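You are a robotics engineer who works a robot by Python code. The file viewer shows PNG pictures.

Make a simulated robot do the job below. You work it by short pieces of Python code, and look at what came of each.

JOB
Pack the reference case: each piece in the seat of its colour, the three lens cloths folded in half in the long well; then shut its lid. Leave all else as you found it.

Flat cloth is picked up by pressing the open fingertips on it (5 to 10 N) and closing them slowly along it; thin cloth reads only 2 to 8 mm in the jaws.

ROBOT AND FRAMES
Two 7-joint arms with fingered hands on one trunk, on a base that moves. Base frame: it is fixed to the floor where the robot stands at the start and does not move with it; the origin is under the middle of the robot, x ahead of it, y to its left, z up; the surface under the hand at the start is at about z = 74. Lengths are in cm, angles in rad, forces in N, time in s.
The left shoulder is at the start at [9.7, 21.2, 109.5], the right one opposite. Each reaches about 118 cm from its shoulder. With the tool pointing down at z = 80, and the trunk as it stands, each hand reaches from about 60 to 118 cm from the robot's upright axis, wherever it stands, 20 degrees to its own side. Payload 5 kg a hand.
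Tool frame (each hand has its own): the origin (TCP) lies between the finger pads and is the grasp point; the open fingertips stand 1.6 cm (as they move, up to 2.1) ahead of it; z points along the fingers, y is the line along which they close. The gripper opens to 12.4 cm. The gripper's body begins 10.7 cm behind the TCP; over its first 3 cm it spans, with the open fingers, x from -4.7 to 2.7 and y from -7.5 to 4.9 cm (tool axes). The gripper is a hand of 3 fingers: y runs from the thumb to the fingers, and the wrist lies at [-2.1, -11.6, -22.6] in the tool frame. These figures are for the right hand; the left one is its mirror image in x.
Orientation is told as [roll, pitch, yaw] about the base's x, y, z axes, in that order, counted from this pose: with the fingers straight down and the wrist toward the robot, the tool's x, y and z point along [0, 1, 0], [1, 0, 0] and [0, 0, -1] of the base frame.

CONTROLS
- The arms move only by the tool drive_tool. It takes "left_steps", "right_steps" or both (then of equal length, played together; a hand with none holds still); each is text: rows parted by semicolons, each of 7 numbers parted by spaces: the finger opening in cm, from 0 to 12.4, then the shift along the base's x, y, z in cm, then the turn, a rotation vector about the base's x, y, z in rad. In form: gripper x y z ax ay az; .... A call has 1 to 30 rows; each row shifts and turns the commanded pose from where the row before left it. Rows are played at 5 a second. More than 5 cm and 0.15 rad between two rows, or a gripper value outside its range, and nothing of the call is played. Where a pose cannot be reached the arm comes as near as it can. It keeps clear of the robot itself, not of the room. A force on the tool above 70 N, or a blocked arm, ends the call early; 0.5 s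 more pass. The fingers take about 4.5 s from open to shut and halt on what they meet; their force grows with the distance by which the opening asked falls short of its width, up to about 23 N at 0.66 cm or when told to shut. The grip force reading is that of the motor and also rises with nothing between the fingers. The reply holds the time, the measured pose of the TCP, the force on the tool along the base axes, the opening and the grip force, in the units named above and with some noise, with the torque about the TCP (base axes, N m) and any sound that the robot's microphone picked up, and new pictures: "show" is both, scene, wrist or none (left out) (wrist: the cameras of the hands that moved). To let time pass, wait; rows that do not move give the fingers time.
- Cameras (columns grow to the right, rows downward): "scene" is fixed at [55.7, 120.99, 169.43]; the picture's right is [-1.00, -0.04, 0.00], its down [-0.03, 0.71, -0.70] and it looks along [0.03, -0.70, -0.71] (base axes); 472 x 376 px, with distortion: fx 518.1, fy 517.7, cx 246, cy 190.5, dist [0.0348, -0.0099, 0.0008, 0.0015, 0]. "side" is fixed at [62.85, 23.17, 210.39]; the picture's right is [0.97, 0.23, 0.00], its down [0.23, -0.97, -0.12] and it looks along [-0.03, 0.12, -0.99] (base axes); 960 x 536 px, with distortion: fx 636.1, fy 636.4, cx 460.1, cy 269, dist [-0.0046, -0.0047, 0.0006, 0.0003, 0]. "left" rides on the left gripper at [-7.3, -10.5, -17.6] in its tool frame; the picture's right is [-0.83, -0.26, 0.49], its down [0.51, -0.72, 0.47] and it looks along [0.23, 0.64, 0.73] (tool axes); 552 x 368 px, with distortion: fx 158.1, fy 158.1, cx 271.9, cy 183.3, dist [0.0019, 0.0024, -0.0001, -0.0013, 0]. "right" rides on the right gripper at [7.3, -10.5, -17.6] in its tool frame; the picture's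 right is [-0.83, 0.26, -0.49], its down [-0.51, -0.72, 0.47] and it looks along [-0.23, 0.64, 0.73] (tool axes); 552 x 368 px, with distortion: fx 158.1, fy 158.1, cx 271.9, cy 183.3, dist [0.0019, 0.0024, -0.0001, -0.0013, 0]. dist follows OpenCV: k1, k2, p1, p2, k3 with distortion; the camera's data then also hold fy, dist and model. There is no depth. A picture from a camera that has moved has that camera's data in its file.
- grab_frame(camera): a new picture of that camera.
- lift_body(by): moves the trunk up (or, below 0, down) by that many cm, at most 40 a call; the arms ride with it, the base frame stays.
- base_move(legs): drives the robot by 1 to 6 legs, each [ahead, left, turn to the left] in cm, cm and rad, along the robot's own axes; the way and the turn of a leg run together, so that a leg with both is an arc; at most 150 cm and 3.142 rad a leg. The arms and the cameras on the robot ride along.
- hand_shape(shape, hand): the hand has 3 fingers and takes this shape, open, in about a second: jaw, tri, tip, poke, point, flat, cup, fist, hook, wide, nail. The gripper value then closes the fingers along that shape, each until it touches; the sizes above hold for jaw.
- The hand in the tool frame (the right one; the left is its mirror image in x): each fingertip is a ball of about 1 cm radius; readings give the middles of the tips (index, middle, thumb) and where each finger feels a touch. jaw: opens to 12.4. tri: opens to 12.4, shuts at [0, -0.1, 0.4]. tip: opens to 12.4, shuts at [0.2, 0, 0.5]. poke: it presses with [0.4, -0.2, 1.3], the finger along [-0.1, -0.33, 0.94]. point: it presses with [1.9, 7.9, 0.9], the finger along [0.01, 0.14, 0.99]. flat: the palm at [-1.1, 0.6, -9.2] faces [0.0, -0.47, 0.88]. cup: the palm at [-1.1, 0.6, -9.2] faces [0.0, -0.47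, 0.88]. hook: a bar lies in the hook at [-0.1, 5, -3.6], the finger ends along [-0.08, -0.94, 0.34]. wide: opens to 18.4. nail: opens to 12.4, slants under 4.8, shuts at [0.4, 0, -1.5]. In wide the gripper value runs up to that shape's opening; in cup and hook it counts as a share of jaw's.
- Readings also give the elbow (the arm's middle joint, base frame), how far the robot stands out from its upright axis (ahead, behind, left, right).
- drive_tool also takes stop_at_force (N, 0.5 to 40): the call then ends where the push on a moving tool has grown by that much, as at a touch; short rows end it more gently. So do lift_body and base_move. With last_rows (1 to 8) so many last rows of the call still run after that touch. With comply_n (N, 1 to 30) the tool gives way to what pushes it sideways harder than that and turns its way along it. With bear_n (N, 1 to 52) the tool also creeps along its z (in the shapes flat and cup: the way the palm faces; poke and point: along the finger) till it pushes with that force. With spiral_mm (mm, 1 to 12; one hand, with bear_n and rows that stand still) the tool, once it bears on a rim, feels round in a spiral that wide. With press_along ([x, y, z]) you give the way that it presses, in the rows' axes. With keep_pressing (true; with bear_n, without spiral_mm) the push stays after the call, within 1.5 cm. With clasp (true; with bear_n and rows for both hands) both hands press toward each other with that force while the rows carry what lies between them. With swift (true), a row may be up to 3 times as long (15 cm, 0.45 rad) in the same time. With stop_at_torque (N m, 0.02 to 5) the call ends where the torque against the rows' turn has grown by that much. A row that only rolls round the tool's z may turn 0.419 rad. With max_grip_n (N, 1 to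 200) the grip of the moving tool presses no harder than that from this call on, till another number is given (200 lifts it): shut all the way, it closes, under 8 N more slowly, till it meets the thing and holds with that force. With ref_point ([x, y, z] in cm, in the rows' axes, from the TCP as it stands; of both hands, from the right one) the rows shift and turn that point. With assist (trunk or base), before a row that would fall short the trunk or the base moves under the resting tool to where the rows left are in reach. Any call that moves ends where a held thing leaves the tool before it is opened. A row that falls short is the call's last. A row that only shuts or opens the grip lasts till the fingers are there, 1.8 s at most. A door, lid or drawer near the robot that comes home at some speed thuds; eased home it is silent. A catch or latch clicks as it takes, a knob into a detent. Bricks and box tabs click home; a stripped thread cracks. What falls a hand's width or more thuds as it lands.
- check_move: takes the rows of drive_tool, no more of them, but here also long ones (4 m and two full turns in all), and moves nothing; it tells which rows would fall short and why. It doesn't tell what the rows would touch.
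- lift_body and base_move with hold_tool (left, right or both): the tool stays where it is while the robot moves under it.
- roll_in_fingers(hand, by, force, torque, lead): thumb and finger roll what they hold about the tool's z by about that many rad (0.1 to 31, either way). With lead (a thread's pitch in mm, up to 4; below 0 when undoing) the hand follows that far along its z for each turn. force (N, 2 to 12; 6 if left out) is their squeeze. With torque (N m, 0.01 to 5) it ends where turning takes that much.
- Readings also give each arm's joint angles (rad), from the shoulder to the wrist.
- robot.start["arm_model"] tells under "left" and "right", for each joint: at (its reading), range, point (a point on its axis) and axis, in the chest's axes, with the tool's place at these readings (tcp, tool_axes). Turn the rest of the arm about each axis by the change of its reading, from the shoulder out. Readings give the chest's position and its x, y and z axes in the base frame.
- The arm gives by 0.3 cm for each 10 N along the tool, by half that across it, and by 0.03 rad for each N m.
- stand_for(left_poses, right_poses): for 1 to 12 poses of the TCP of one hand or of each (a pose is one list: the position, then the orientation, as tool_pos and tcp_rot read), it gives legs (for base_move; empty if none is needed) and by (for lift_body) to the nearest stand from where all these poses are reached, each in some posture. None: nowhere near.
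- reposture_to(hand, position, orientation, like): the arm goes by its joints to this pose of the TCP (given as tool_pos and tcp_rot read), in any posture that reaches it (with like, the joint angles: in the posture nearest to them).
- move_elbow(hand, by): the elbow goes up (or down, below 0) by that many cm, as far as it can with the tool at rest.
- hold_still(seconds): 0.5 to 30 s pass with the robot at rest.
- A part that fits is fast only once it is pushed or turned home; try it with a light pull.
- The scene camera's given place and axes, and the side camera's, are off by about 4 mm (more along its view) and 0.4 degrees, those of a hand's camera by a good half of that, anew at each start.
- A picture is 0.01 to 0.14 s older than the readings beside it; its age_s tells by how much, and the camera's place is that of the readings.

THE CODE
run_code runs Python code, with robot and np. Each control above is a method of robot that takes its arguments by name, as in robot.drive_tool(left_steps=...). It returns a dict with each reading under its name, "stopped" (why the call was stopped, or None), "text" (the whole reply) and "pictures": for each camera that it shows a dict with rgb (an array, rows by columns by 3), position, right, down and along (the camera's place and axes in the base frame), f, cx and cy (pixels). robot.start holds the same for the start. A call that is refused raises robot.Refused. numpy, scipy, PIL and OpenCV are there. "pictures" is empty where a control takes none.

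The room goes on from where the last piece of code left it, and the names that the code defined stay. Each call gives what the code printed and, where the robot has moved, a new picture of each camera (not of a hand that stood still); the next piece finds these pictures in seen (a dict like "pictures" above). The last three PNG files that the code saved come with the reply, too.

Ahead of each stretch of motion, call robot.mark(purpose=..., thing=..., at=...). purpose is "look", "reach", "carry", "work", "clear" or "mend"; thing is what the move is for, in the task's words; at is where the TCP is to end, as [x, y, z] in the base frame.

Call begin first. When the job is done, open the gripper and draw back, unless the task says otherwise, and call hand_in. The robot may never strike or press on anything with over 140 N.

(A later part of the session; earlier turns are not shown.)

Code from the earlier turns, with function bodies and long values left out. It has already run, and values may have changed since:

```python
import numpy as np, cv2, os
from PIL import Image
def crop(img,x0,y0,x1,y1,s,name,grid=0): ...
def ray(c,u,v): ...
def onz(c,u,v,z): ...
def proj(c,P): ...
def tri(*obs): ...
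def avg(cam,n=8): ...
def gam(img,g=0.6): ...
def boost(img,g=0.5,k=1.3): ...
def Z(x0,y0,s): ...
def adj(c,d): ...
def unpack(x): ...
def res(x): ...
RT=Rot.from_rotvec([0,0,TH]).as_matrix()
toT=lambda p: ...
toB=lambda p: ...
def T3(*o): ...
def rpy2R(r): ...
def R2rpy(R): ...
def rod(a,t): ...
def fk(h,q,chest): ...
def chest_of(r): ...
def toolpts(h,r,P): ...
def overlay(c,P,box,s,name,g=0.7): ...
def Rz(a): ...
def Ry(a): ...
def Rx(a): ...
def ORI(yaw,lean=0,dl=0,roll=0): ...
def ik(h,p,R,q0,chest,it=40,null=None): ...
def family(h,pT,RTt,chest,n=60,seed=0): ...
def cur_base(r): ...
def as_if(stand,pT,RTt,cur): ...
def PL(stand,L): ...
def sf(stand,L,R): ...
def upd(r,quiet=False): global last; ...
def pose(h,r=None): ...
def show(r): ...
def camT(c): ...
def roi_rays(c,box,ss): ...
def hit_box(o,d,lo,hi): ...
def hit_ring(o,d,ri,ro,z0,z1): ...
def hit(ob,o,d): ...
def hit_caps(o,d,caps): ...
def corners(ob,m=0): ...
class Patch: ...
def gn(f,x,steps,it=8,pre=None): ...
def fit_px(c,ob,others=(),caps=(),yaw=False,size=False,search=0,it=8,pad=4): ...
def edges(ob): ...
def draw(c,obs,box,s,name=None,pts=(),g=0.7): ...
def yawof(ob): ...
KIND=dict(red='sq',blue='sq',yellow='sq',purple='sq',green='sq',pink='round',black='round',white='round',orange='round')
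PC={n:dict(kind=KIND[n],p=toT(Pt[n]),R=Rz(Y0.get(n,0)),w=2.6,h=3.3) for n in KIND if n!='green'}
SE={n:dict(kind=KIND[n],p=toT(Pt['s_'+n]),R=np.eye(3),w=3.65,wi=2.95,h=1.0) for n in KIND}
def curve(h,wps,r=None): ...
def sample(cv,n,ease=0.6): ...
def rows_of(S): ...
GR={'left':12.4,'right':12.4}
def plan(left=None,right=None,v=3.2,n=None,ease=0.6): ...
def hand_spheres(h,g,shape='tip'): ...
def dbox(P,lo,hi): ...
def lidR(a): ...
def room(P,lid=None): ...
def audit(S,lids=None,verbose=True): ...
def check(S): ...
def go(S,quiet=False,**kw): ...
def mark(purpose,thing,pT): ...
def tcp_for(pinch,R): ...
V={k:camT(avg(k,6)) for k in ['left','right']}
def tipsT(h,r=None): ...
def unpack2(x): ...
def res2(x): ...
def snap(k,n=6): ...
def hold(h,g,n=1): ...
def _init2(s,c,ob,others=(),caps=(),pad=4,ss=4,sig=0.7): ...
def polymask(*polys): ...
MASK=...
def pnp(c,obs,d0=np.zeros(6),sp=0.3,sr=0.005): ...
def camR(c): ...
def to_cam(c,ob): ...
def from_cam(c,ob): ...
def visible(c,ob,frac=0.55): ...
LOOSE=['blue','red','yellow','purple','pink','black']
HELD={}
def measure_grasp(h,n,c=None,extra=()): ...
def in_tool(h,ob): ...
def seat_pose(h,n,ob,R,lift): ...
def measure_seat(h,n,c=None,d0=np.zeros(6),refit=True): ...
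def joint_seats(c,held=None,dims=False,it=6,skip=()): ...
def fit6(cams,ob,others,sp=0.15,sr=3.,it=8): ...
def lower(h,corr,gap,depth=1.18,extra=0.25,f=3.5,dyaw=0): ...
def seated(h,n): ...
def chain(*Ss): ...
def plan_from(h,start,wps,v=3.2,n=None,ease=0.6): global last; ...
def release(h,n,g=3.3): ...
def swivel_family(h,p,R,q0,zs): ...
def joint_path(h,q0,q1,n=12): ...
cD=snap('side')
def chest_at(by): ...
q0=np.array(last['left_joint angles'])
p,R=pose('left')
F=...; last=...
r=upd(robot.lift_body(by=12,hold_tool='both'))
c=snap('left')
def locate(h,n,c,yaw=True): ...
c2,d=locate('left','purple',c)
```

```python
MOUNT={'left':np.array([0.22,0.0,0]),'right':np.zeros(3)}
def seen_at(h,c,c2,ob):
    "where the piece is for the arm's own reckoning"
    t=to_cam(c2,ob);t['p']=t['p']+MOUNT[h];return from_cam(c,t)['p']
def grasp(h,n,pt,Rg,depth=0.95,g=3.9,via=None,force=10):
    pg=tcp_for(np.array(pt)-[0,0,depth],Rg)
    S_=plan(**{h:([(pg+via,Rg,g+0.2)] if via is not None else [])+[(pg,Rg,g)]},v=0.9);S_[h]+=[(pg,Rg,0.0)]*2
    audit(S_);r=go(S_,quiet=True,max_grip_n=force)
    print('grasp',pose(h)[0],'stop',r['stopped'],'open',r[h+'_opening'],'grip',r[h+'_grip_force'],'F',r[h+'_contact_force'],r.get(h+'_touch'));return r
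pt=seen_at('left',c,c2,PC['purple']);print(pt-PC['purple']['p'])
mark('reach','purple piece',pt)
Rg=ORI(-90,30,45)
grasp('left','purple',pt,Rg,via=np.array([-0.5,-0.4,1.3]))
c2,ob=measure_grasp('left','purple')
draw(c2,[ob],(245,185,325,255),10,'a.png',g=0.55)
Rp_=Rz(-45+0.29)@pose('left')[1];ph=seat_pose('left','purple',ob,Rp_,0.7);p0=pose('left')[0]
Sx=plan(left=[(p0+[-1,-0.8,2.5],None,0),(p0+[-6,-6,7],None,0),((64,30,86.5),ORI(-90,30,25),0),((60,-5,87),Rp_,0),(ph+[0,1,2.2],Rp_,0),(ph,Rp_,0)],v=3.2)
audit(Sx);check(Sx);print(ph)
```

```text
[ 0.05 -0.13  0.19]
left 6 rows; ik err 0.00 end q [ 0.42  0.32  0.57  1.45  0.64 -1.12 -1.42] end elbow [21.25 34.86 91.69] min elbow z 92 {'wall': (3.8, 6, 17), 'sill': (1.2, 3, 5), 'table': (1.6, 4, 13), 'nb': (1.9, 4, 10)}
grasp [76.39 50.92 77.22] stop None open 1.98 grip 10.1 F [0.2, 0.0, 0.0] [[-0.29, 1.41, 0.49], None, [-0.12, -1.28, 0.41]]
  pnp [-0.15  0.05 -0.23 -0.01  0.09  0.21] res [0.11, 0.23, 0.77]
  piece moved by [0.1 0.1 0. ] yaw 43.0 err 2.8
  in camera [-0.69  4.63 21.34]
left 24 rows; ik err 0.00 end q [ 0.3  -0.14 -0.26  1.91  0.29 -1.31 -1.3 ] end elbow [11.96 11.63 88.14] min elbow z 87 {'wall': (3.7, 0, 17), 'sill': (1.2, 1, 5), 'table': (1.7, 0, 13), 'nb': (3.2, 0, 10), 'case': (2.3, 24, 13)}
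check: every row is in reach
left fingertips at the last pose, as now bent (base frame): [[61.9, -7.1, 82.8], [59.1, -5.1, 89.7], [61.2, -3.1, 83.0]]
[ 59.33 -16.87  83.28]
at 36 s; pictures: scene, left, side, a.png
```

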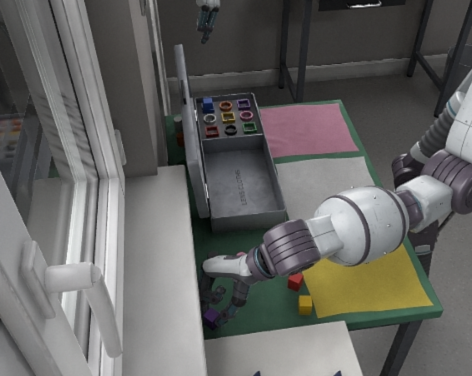

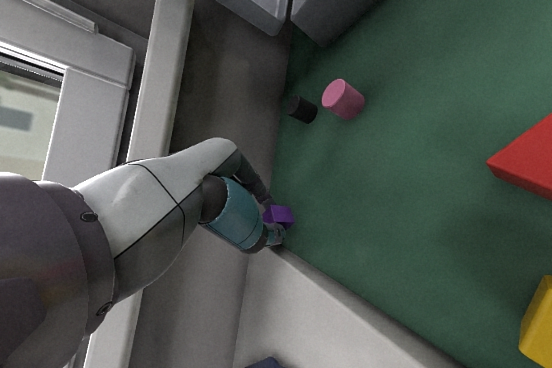

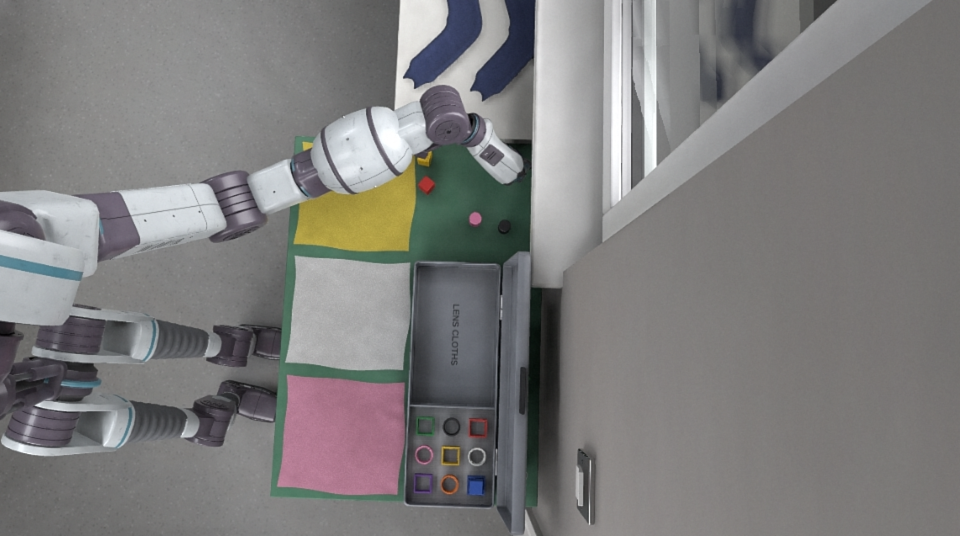

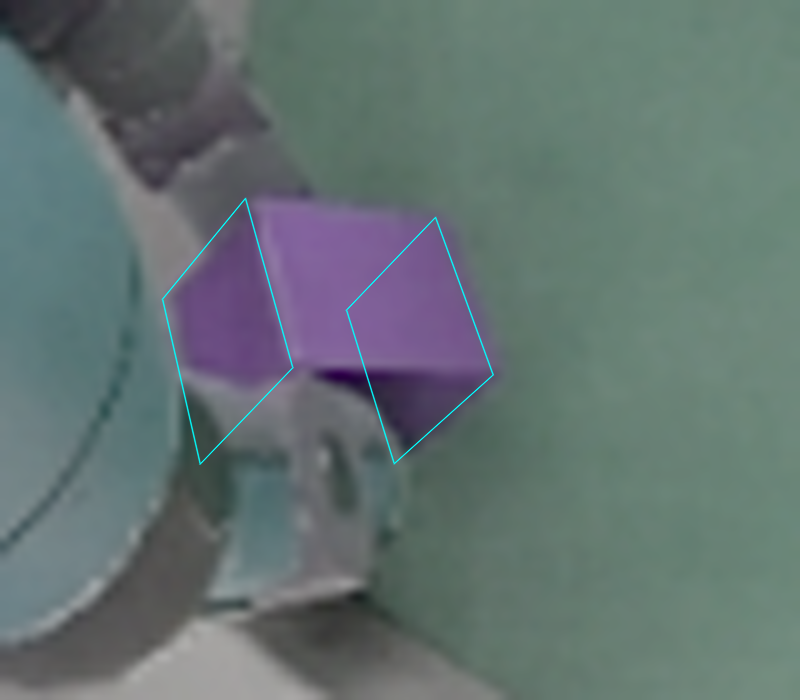

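```python
mark('carry','purple piece',ph-[0,0,1.8])
r=go(Sx)
def align(h,n,ms=None):
    c=snap(h,10);c['mask']=MASK[h]
    ca,ob,off=measure_seat(h,n,c,d0=DL[h],refit=False)
    cb,x=joint_seats(ca,ob,it=4)
    ob=from_cam(cb,HELD[h]);print('  plate fit, grasp as measured: foot - seat',ob['p']-ob['R'][:,2]*ob['h']-SE[n]['p'])
    ob2=fit6([cb],ob,[SE[n]],sp=0.12,sr=2.);off=ob2['p']-ob2['R'][:,2]*ob2['h']-SE[n]['p'];print('  refit: foot - seat',off,'yaw %.1f'%yawof(ob2),ob2['R'][:,2])
    u,v=proj(cb,SE[n]['p'])[0];box=(int(u-34),int(v-27),int(u+26),int(v+27)) if h=='left' else (int(u-26),int(v-27),int(u+34),int(v+27))
    Image.fromarray(np.concatenate([draw(cb,[ob2,SE[n]],box,12,None,g=0.5),draw(cb,[],box,12,None,g=0.5)],1)).save('a.png')
    return cb,ob2,off
DL={'left':np.array([0.05,0.2,-0.1,0,0.005,0.006]),'right':np.zeros(6)}
cb,ob2,off=align('left','purple')
```

```text
t 41.5 stopped: None chest [0.88, -0.0, 135.63]
  left T [ 59.22 -16.88  83.34] z [ 0.5   0.   -0.86] y [ 0. -1.  0.] F [0.5, -0.2, -0.1] open 1.98 grip 9.9 elbowT [22.32 26.62 90.2 ] q [0.471, 0.236, -0.599, 1.915, 0.424, -1.157, -0.855]
  right T [ 69.02 -36.98  92.03] z [ 0.24  0.   -0.97] y [-0.  1.  0.] F [-1.1, 0.3, -0.1] open 4.52 grip 0.0 elbowT [ 25.27 -60.67 128.09] q [1.611, 0.846, -1.717, 1.391, 2.171, -0.909, -1.614]
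  extra {'left_touch': [[-0.13, 1.42, 0.51], None, [-0.08, -1.19, 0.41]], "left joints allow a turn about the tool's z of": [3.84, -0.698], 'stops so far': 1}
  held piece shifted by px [ 0.52 -0.34] err 3.3
  pnp [ 0.02  0.18 -0.09  0.15  0.22  0.65] res [0.02, 0.1, 0.11, 0.09, 0.06, 0.25, 0.26]
  pnp [ 0.02  0.18 -0.09  0.15  0.22  0.64] res [0.02, 0.11, 0.13, 0.11, 0.04, 0.25, 0.29]
  foot - seat [0.04 0.2  0.82] yaw -1.2 axis [ 0. -0.  1.]
  plate fit [-0.03 -0.    0.01] [-0.09  0.24 -0.12] [] err 5.0 ['red', 'yellow', 'purple', 'green', 'pink', 'black', 'white']
  plate fit, grasp as measured: foot - seat [0.08 0.2  0.78]
  fit6 [ 0.05 -0.1  -0.19  1.29  2.03 -0.58] err 3.1
  refit: foot - seat [0.05 0.14 0.58] yaw -1.6 [ 0.04 -0.03  1.  ]
at 42 s; pictures: scene, left, side, a.png
```

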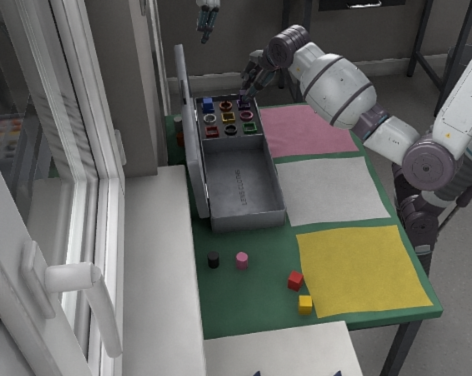

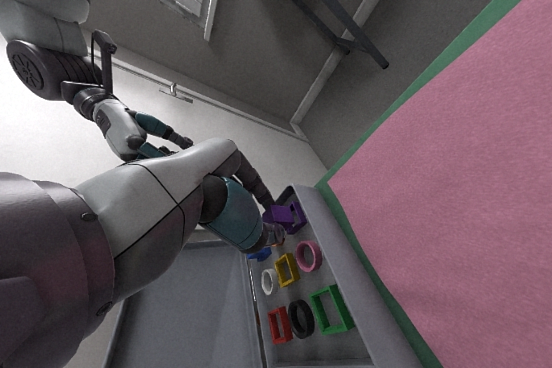

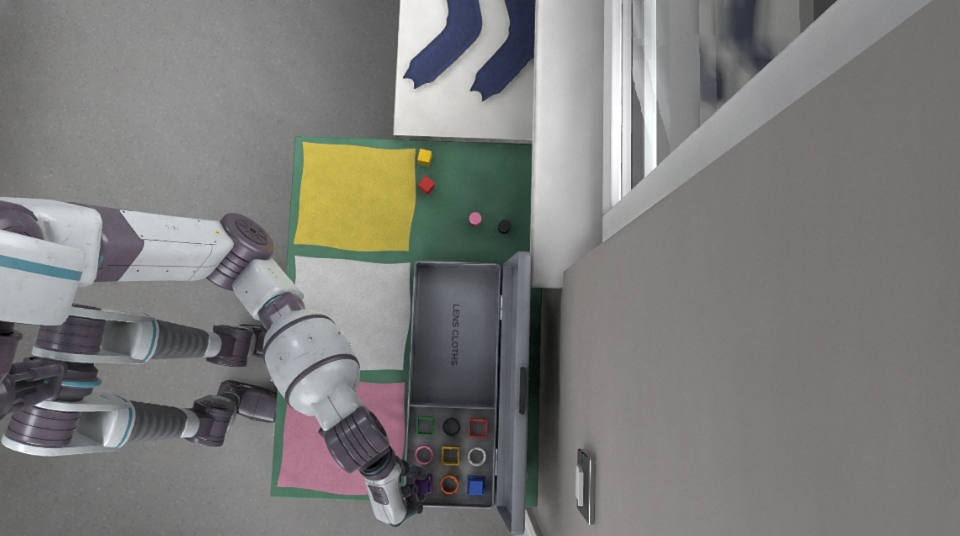

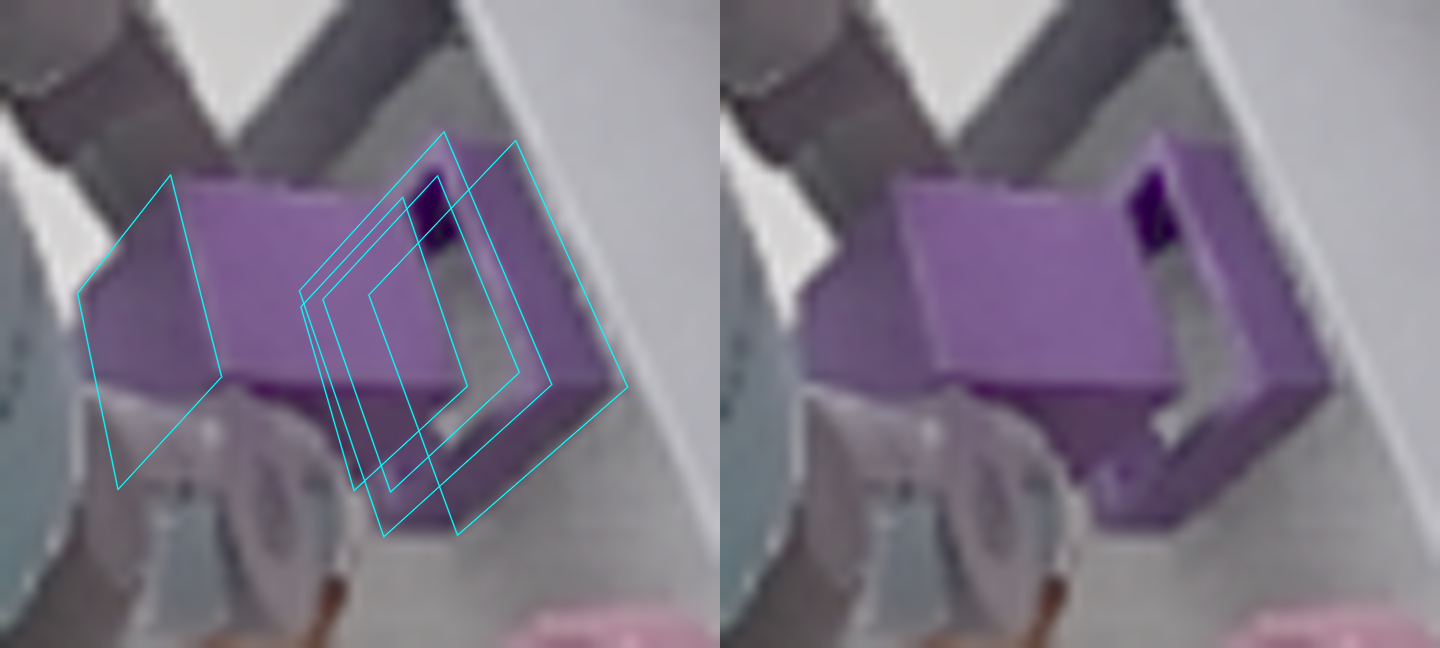

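```python
dep=lower('left',[-0.06,-0.18],0.7,dyaw=1.2)
crop(boost(snap('left')['rgb'],0.5,1.05),245,185,325,255,8,'b.png')
def to_piece(h,n,Rg,mid,up=3.0,back=(0,0)):
    pg=tcp_for(PC[n]['p']-[0,0,0.95],Rg);p,R=pose(h)
    return plan(**{h:[(p+[0,0,3.5],R,3.4)]+mid+[(pg+[back[0]*2.5,back[1]*2.5-1,up+3.5],Rg,4.4),(pg+[back[0],back[1],up],Rg,4.3)]}),pg
if dep>0.85:
    release('left','purple')
    # red: pinch line turned -37.6 deg would point the fingers at the robot; +52.4 points them at the free table
    for dl in (-37.6,52.4):
        Rg=ORI(-90,14,dl);Sx,pg=to_piece('left','red',Rg,[(pose('left')[0]+[0,8,6.5],None,4),((58,28,87),ORI(-90,18,dl*0.7),4.4)]);audit(Sx)
        y=Rg[:,1];print(dl,'thumb',pg-3.2*y,'index',pg+3.2*y,'yellow',PC['yellow']['p'])
```

```text
lowered [ 0.05 -0.24 -0.94] into the seat by 0.24 stop: stopped in row 6 (left hand): the force on the tool changed by as much as was asked; the commanded pose now lies on the row's line, as far along as the tool got F [ 0.61 -0.53 -0.1 ] open 1.95
at 43 s; pictures: scene, left, side, b.png
```

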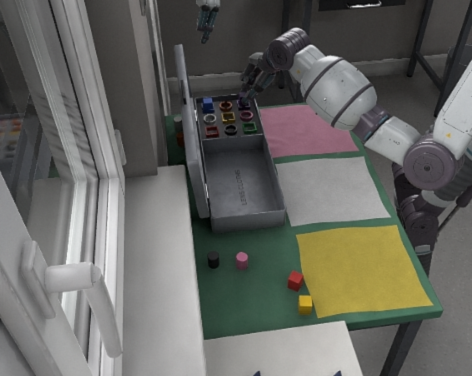

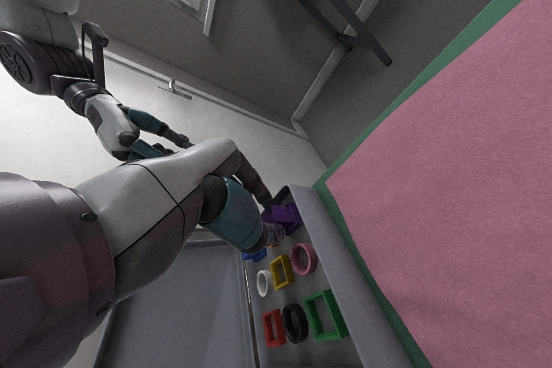

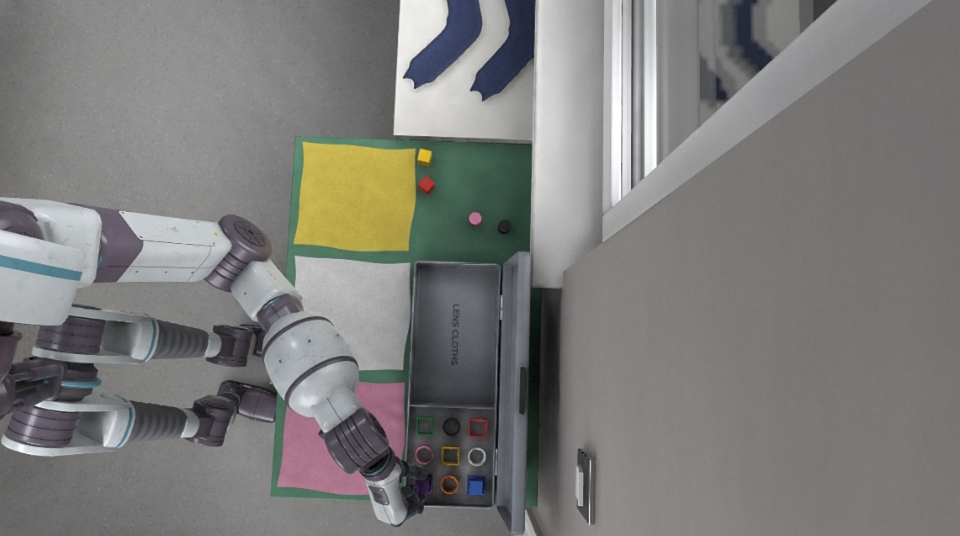

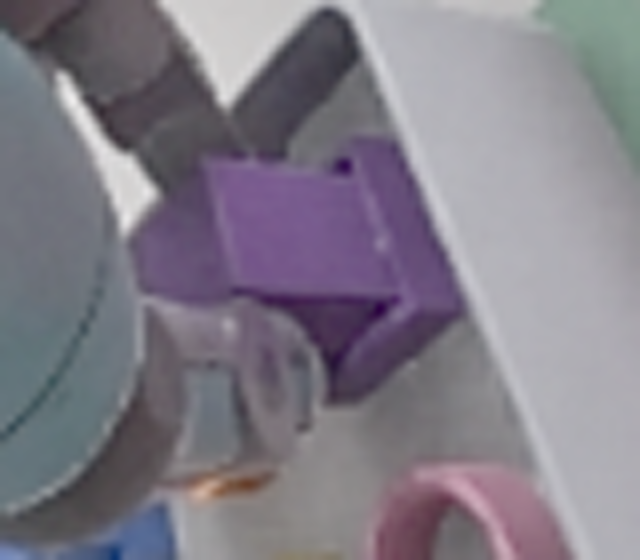

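```python
c=snap('left',16);c['mask']=MASK['left']
ca,ob,off=measure_seat('left','purple',c,d0=DL['left'],refit=False)
cb,x=joint_seats(ca,ob,it=4,skip=('purple',))
ob=from_cam(cb,HELD['left'])
ob2=fit6([cb],ob,[SE['purple']],sp=0.15,sr=6.,it=12);off=ob2['p']-ob2['R'][:,2]*ob2['h']-SE['purple']['p'];print('  refit: foot - seat',off,'top - seat',ob2['p']-SE['purple']['p'],'yaw %.1f'%yawof(ob2),ob2['R'][:,2])
box=(252,192,312,245)
Image.fromarray(np.concatenate([draw(cb,[ob2,SE['purple']],box,14,None,g=0.5),draw(cb,[],box,14,None,g=0.5)],1)).save('a.png')
cD=snap('side',16);Image.fromarray(np.concatenate([draw(cD,[ob2,SE['purple'],SE['orange'],SE['pink']],(402,445,462,510),12,None,g=0.5),draw(cD,[],(402,445,462,510),12,None,g=0.5)],1)).save('b.png')
cS=snap('scene',16);Image.fromarray(np.concatenate([draw(cS,[ob2,SE['purple'],SE['orange'],SE['pink']],(215,85,265,125),15,None,g=0.5),draw(cS,[],(215,85,265,125),15,None,g=0.5)],1)).save('c.png')
print(last['left_touch'],last['left_moment'])
```

```text
held piece shifted by px [ 0.48 -0.42] err 3.2
  pnp [-0.01  0.18 -0.12  0.12  0.17  0.65] res [0.04, 0.18, 0.31, 0.12, 0.19, 0.17, 0.5]
  pnp [-0.01  0.2  -0.12  0.12  0.17  0.63] res [0.05, 0.18, 0.3, 0.11, 0.18, 0.2, 0.57]
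  foot - seat [ 0.08 -0.03 -0.11] yaw -0.2 axis [ 0. -0.  1.]
  plate fit [-0.08 -0.01  0.04] [ 0.13  0.33 -0.18] [] err 5.1 ['red', 'yellow', 'green', 'pink', 'black', 'white']
  fit6 [-0.02 -0.07 -0.1   1.29  0.8  -0.3 ] err 2.9
  refit: foot - seat [ 0.13 -0.06 -0.26] top - seat [ 0.17 -0.13  2.99] yaw -0.3 [ 0.01 -0.02  1.  ]
[[-0.09, 1.47, 0.45], None, [0.01, -1.14, 0.42]] [-0.04, 0.01, -0.02]
at 43 s; pictures: a.png, b.png, c.png
```

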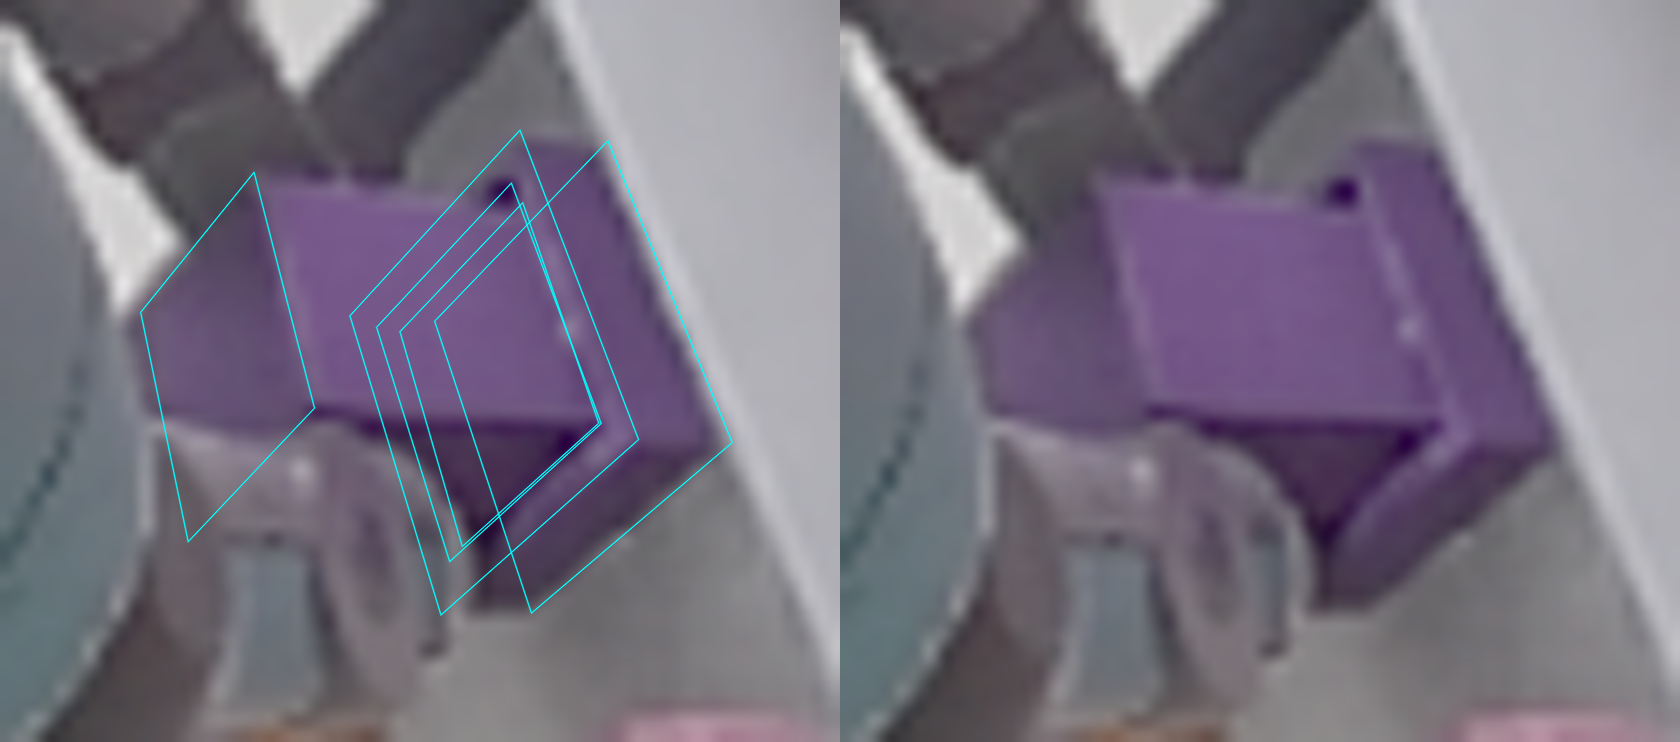

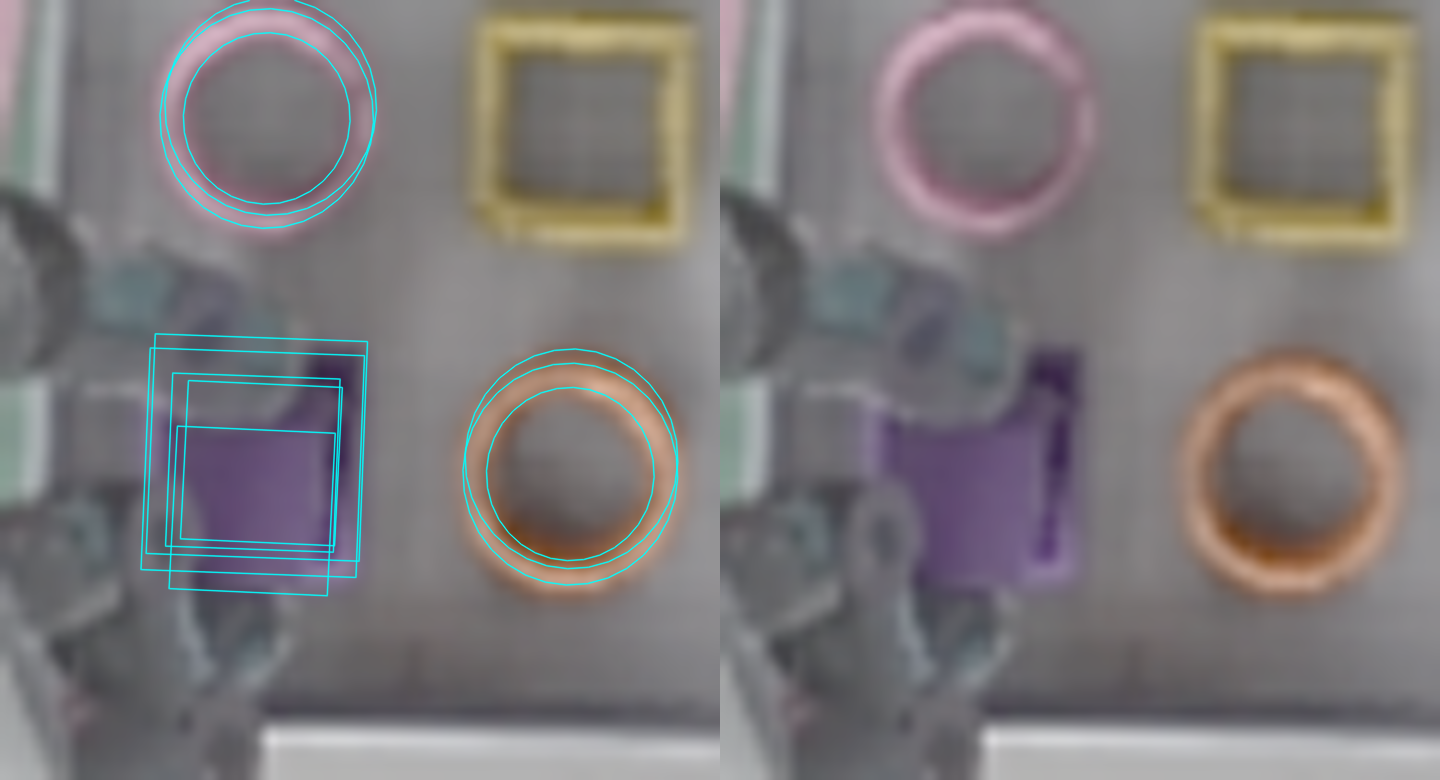

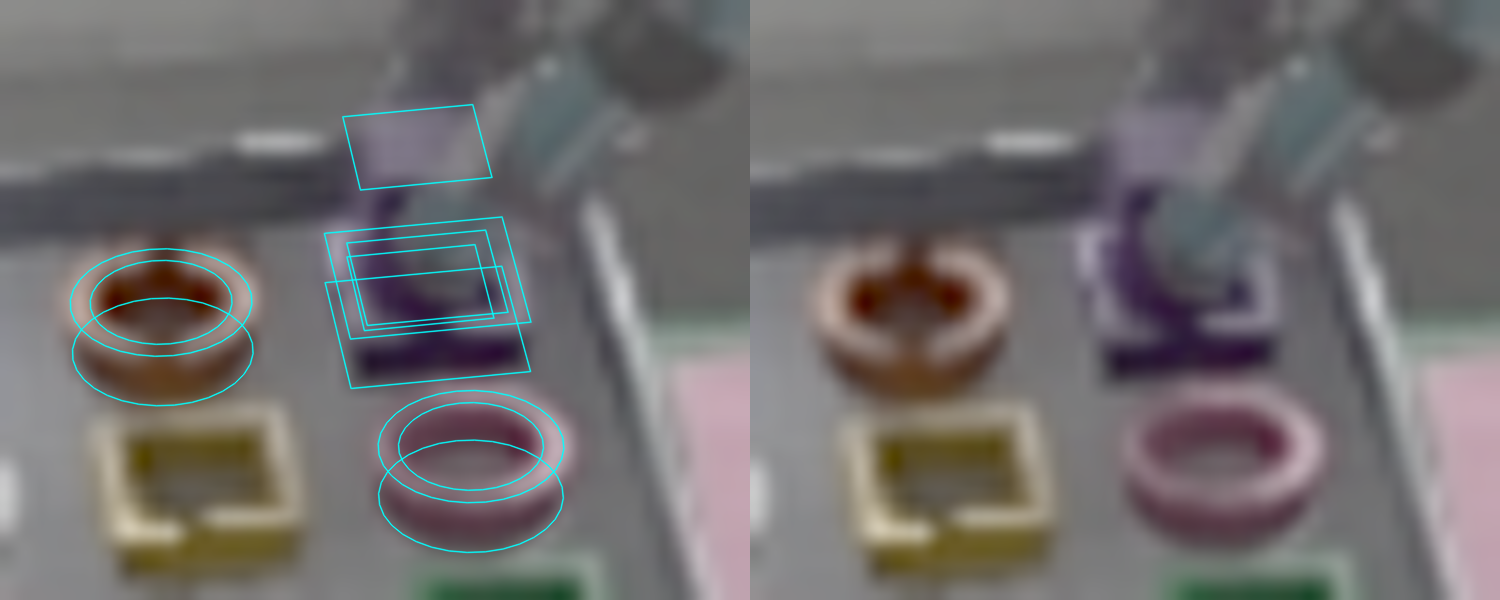

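```python
def case_shift(c=None,ref=None):
    c=c or snap('side',12);ref=V['side']['rgb'] if ref is None else ref;out=[]
    for nm,(x0,y0,x1,y1) in dict(leftend=(408,254,505,285),text=(440,300,472,370),divider=(440,398,500,440),table=(520,480,545,515)).items():
        a=cv2.cvtColor(ref[y0:y1,x0:x1],cv2.COLOR_RGB2GRAY).astype(np.float32);b=cv2.cvtColor(c['rgb'][y0:y1,x0:x1],cv2.COLOR_RGB2GRAY).astype(np.float32)
        try:
            cc,M=cv2.findTransformECC(a,b,np.eye(2,3,dtype=np.float32),cv2.MOTION_TRANSLATION,(3,60,1e-5),None,1);out.append('%s du %.2f dv %.2f (%.2f)'%(nm,M[0,2]*0.205,-M[1,2]*0.205,cc))
        except Exception as e: out.append(nm+' ?')
    print('; '.join(out))
case_shift(cD)
p,R=pose('left')
Sx={'left':[(p-[0,0,z],R,0) for z in (0,0.25,0.5,0.75,1.0,1.15)]}
r=go(Sx,quiet=True,stop_at_force=4);print(pose('left')[0]-p,r['stopped'],toT(r['left_contact_force']))
crop(boost(snap('left')['rgb'],0.5,1.05),245,185,325,255,8,'b.png');case_shift()
```

```text
leftend du 0.04 dv 0.07 (0.89); text du 0.00 dv -0.00 (0.82); divider du -0.01 dv 0.05 (0.79); table du -0.03 dv 0.07 (0.94)
[ 0.02  0.07 -1.  ] None [ 1.92 -0.58  3.4 ]
leftend du 0.05 dv 0.07 (0.89); text du -0.18 dv -0.18 (0.61); divider du -0.01 dv 0.05 (0.76); table du -0.03 dv 0.08 (0.94)
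at 45 s; pictures: scene, left, side, b.png
```

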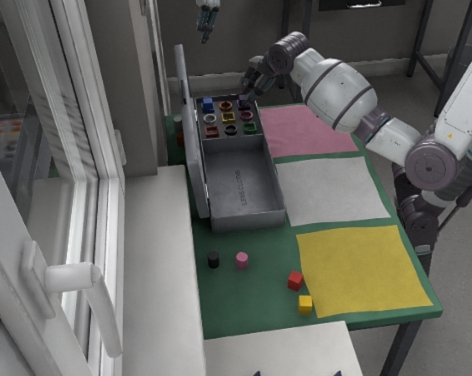

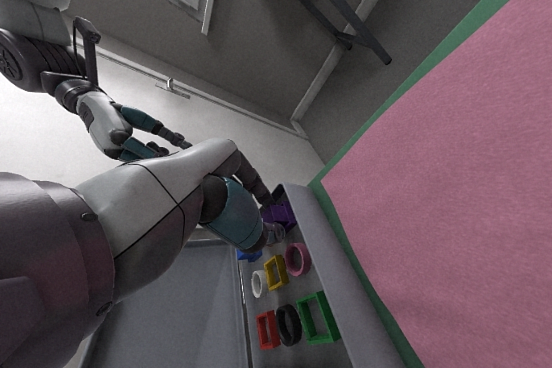

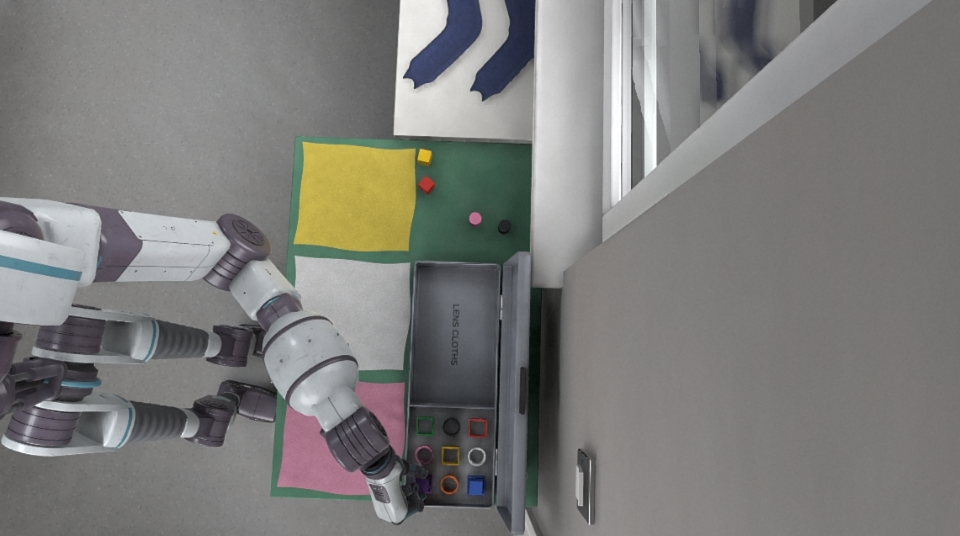

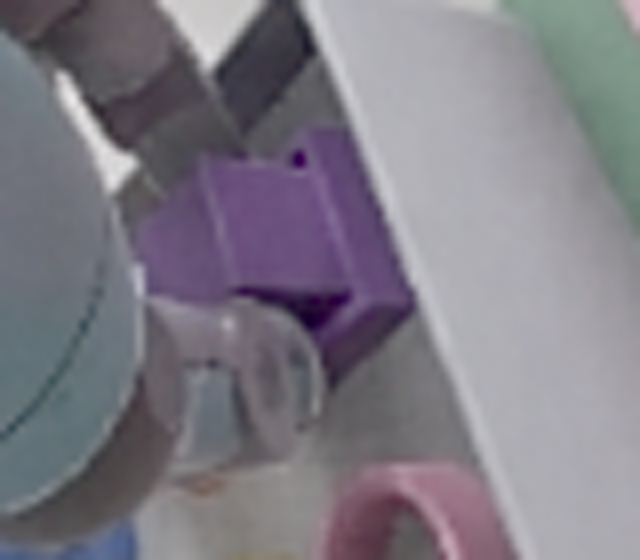

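```python
release('left','purple')
for dl in (-37.6,52.4):
    Rg=ORI(-90,18,dl);Sx,pg=to_piece('left','red',Rg,[(pose('left')[0]+[0,8,6.5],None,4),((58,28,87),ORI(-90,20,dl*0.7),4.4)]);audit(Sx)
    y=Rg[:,1];print(dl,'thumb',pg-3.2*y,'index',pg+3.2*y,'yellow',PC['yellow']['p']);check(Sx)
```

```text
left 22 rows; ik err 0.00 end q [ 0.19  1.05 -0.07  1.47  1.76 -1.53 -2.26] end elbow [ 17.18  60.25 110.79] min elbow z 90 {'table': (4.5, 22, 13), 'case': (0.2, 0, 13)}
-37.6 thumb [59.32 47.45 76.98] index [55.41 42.38 76.98] yellow [56.78 50.99 77.5 ]
check: every row is in reach
left fingertips at the last pose, as now bent (base frame): [[46.5, 52.7, 79.2], [47.3, 55.8, 85.7], [49.0, 57.5, 79.4]]
left 22 rows; ik err 0.00 end q [-0.16  0.63  0.38  1.95  0.82 -1.   -0.66] end elbow [ 1.12 51.22 98.98] min elbow z 90 {'table': (4.5, 22, 13), 'case': (0.2, 0, 13)}
52.4 thumb [54.86 46.67 76.98] index [59.93 42.76 76.98] yellow [56.78 50.99 77.5 ]
check: every row is in reach
left fingertips at the last pose, as now bent (base frame): [[50.0, 53.8, 79.2], [47.0, 54.6, 85.7], [45.2, 56.3, 79.4]]
at 47 s; pictures: scene, left, side
```

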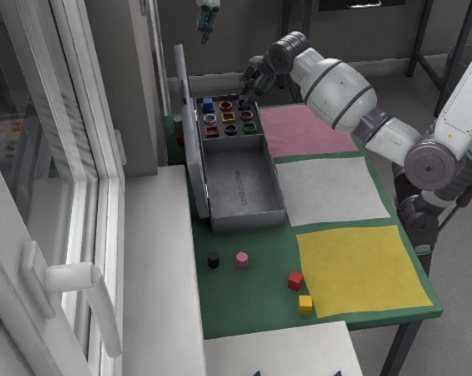

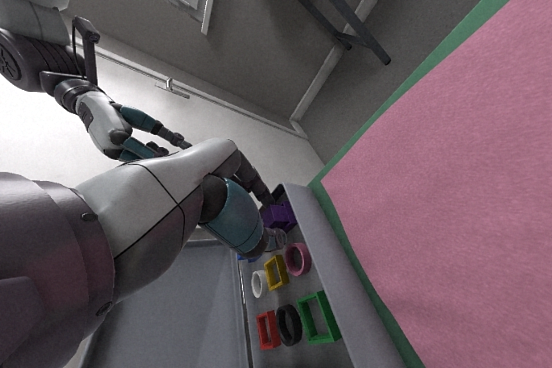

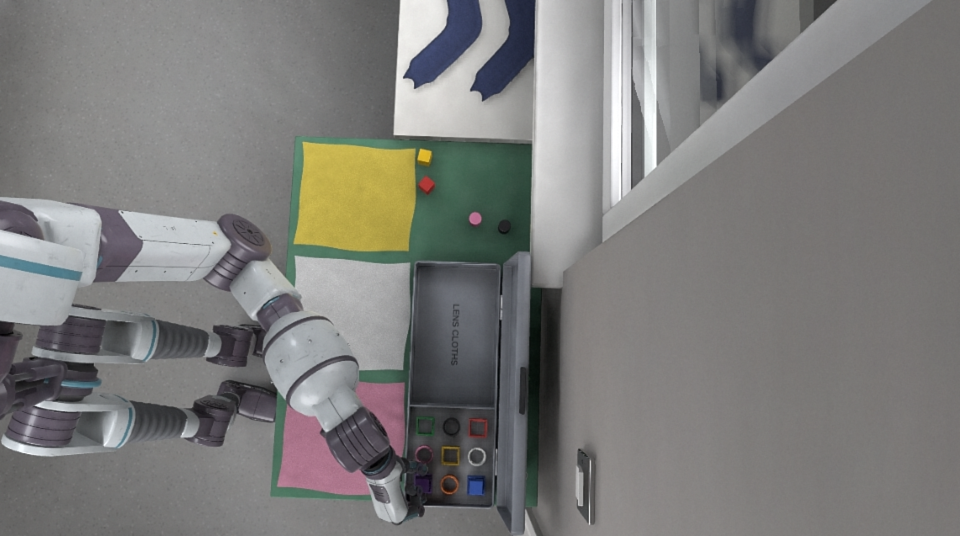

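```python
def pick(h,n,Rg,mid,bias=(0,-0.05,0.1),lift=3.5):
    pg=tcp_for(PC[n]['p']+bias-[0,0,0.95],Rg);p,R=pose(h)
    S1=plan(**{h:[(p+[0,0,lift],R,3.4)]+mid+[(pg+[0,-1,7],Rg,4.4),(pg+[0,0,3.2],Rg,4.3),(pg,Rg,4.0)]},ease=0.8)
    S1[h]+=[(pg,Rg,0.0)]*2
    audit(S1);ck=check(S1)
    if not ck['text'].startswith('every row'): return None
    mark('reach',n+' piece',pg);r=go(S1,quiet=True,max_grip_n=10)
    print('grasp',pose(h)[0]-pg,'stop',r['stopped'],'open',r[h+'_opening'],'grip',r[h+'_grip_force'],'F',r[h+'_contact_force'],r.get(h+'_touch'),'elbow',toT(r[h+'_elbow']))
    return r
def carry(h,n,ob,dl,bias=(-0.05,-0.18,0)):
    Rp_=Rz(dl)@pose(h)[1];ph=seat_pose(h,n,ob,Rp_,0.7)+bias;p0,R_=pose(h)
    Sx=plan(**{h:[(p0+[0,-0.2,4],None,0),(p0+[0,-6,9],Rz(dl*0.2)@R_,0),((ph[0]-1.5,ph[1]+12,88),Rp_,0),(ph+[0,1,3],Rp_,0),(ph,Rp_,0)]},v=3.2,ease=0.8)
    audit(Sx);ck=check(Sx)
    if not ck['text'].startswith('every row'): return None
    mark('carry',n+' piece',ph-[0,0,1.8]);r=go(Sx,quiet=True);print('hover',pose(h)[0]-ph,r['stopped'],r[h+'_opening'],'elbow',toT(r[h+'_elbow']));return r
r=pick('left','red',ORI(-90,18,52.6),[(pose('left')[0]+[0,8,6.5],None,4),((58,28,87),ORI(-90,20,36),4.4)])
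if r and not r['stopped'] and 1.7<r['left_opening']<2.9:
    c2,ob=measure_grasp('left','red');draw(c2,[ob],(245,185,325,255),8,'b.png',g=0.55)
    r=carry('left','red',ob,0.29-(yawof(ob)+90))
    cb,ob2,off=align('left','red')
```

```text
left 25 rows; ik err 0.00 end q [-0.16  0.61  0.35  1.9   0.81 -0.95 -0.68] end elbow [ 0.96 50.41 98.32] min elbow z 90 {'table': (1.6, 23, 13), 'case': (0.2, 0, 13)}
check: every row is in reach
left fingertips at the last pose, as now bent (base frame): [[50.1, 53.8, 76.3], [47.0, 54.6, 82.8], [45.2, 56.2, 76.5]]
grasp [-0.1   0.07 -0.18] stop None open 2.04 grip 10.2 F [0.2, 0.0, 0.1] [[-0.15, 1.11, 0.52], None, [-0.01, -1.49, 0.35]] elbow [ 0.79 49.99 98.1 ]
  pnp [-0.    0.11 -0.04  0.22  0.22 -0.05] res [0.07, 0.15, 3.34]
  piece moved by [-0.35  0.32  0.  ] yaw -39.9 err 3.3
  in camera [-0.55  4.58 20.8 ]
left 20 rows; ik err 0.00 end q [ 0.65  0.39 -0.5   1.68  0.83 -1.21 -0.92] end elbow [30.62 32.28 95.33] min elbow z 95 {'table': (1.4, 0, 13), 'case': (2.0, 20, 13), 'lid': (2.8, 20, 17)}
check: every row is in reach
left fingertips at the last pose, as now bent (base frame): [[70.1, 5.6, 82.4], [68.8, 7.5, 89.8], [69.3, 9.7, 82.7]]
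hover [ 0.04 -0.02  0.07] None 2.0 elbow [30.61 32.03 95.22]
  held piece shifted by px [-0.28 -0.93] err 3.8
  pnp [-0.06  0.11 -0.31  0.04  0.38  0.59] res [0.09, 0.05, 0.02, 0.11, 0.15, 0.6, 0.05, 0.17, 0.62]
  pnp [-0.03  0.13 -0.34 -0.01  0.41  0.55] res [0.12, 0.08, 0.05, 0.1, 0.16, 0.61, 0.04, 0.2, 0.58]
  foot - seat [-0.16 -0.06  0.42] yaw 1.0 axis [ 0.01 -0.    1.  ]
  plate fit [-0.02  0.03  0.03] [ 0.32  0.35 -0.12] [] err 5.2 ['red', 'yellow', 'green', 'pink', 'black', 'white', 'orange']
  plate fit, grasp as measured: foot - seat [-0.15 -0.07  0.39]
  fit6 [ 0.04 -0.08 -0.11  2.4   4.41  2.54] err 3.3
  refit: foot - seat [-0.29 -0.06  0.29] yaw 3.6 [ 0.08 -0.04  1.  ]
at 58 s; pictures: scene, left, side, b.png, a.png
```

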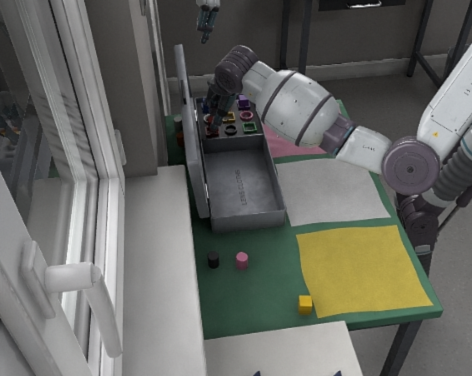

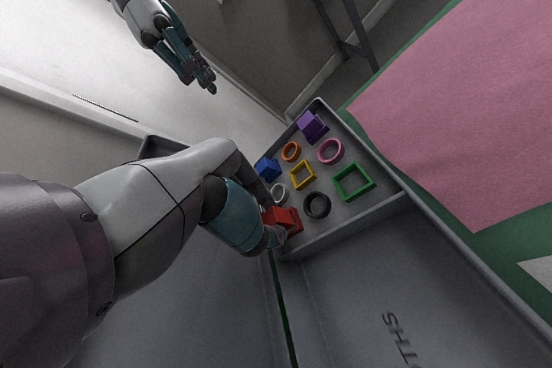

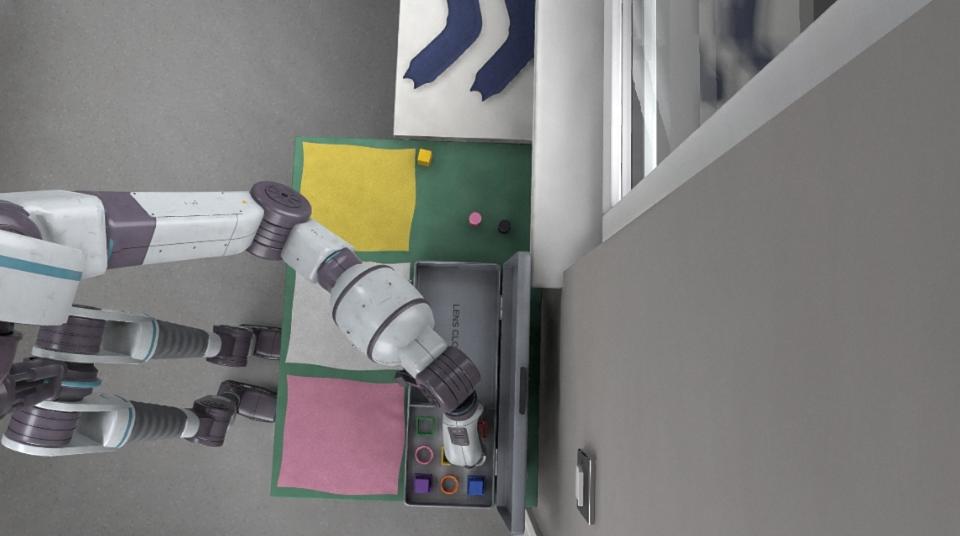

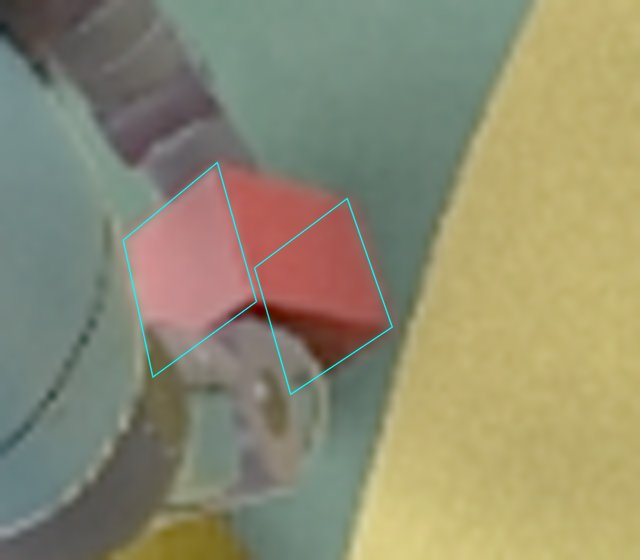

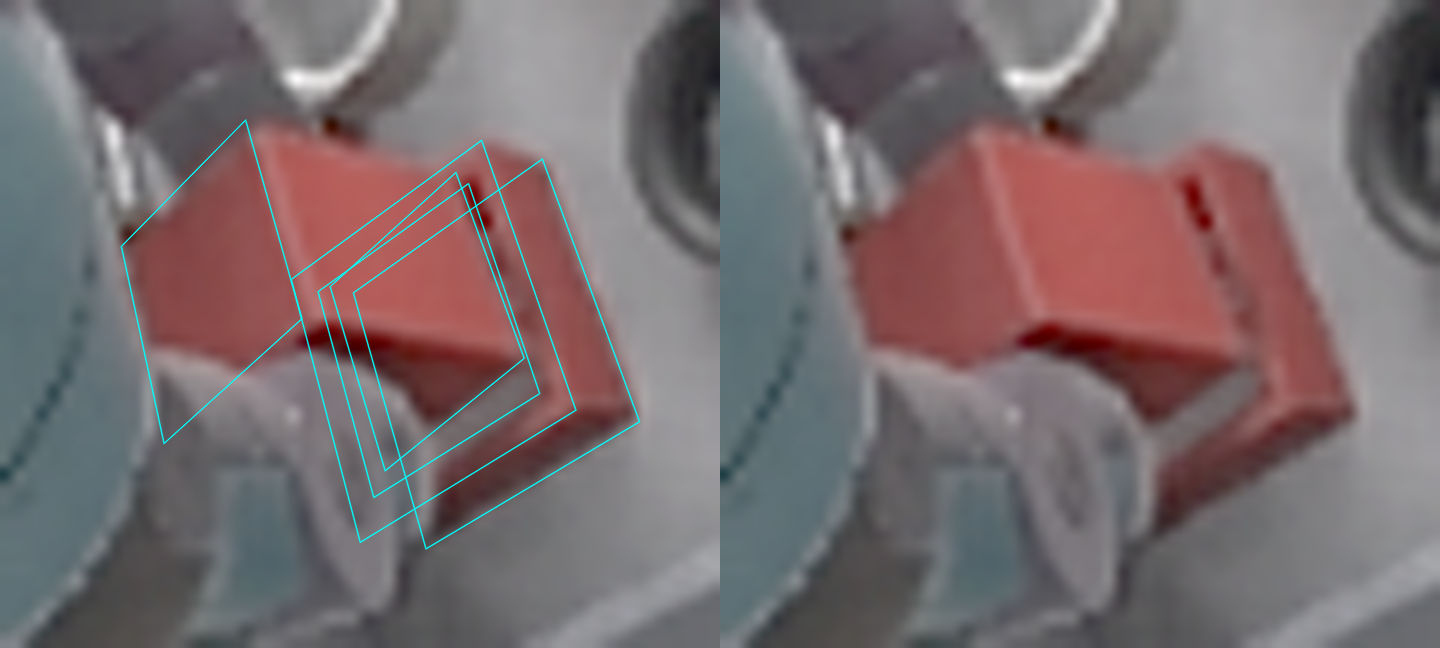

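```python
def cross(n,ob2):
    cD=snap('side',16);cS=snap('scene',16);rows=[]
    for c in (cD,cS):
        u,v=proj(c,SE[n]['p']+[0,0,1])[0];box=(int(u-20),int(v-20),int(u+20),int(v+20))
        rows.append(np.concatenate([draw(c,[ob2,SE[n]],box,14,None,g=0.5),draw(c,[],box,14,None,g=0.5)],1))
    Image.fromarray(np.concatenate(rows,0)).save('b.png');return cD,cS
cD,cS=cross('red',ob2)
for m in ['pink','green','orange']:
    f=fit_px(cD,SE[m],[SE[k] for k in SE if k!=m],pad=2);print(m,f['p']-SE[m]['p'])
print(last['left_touch'],last['left_fingertips'])
```

```text
pink [-0.03 -0.02  0.  ]
green [-0.05  0.02 -0.  ]
orange [-0.01 -0.04  0.01]
[[-0.31, 0.97, 0.47], None, [-0.17, -1.55, 0.33]] [[-0.25, 1.71, 0.52], [1.27, -0.36, -7.07], [-0.2, -2.44, 0.26]]
at 58 s; pictures: b.png
```

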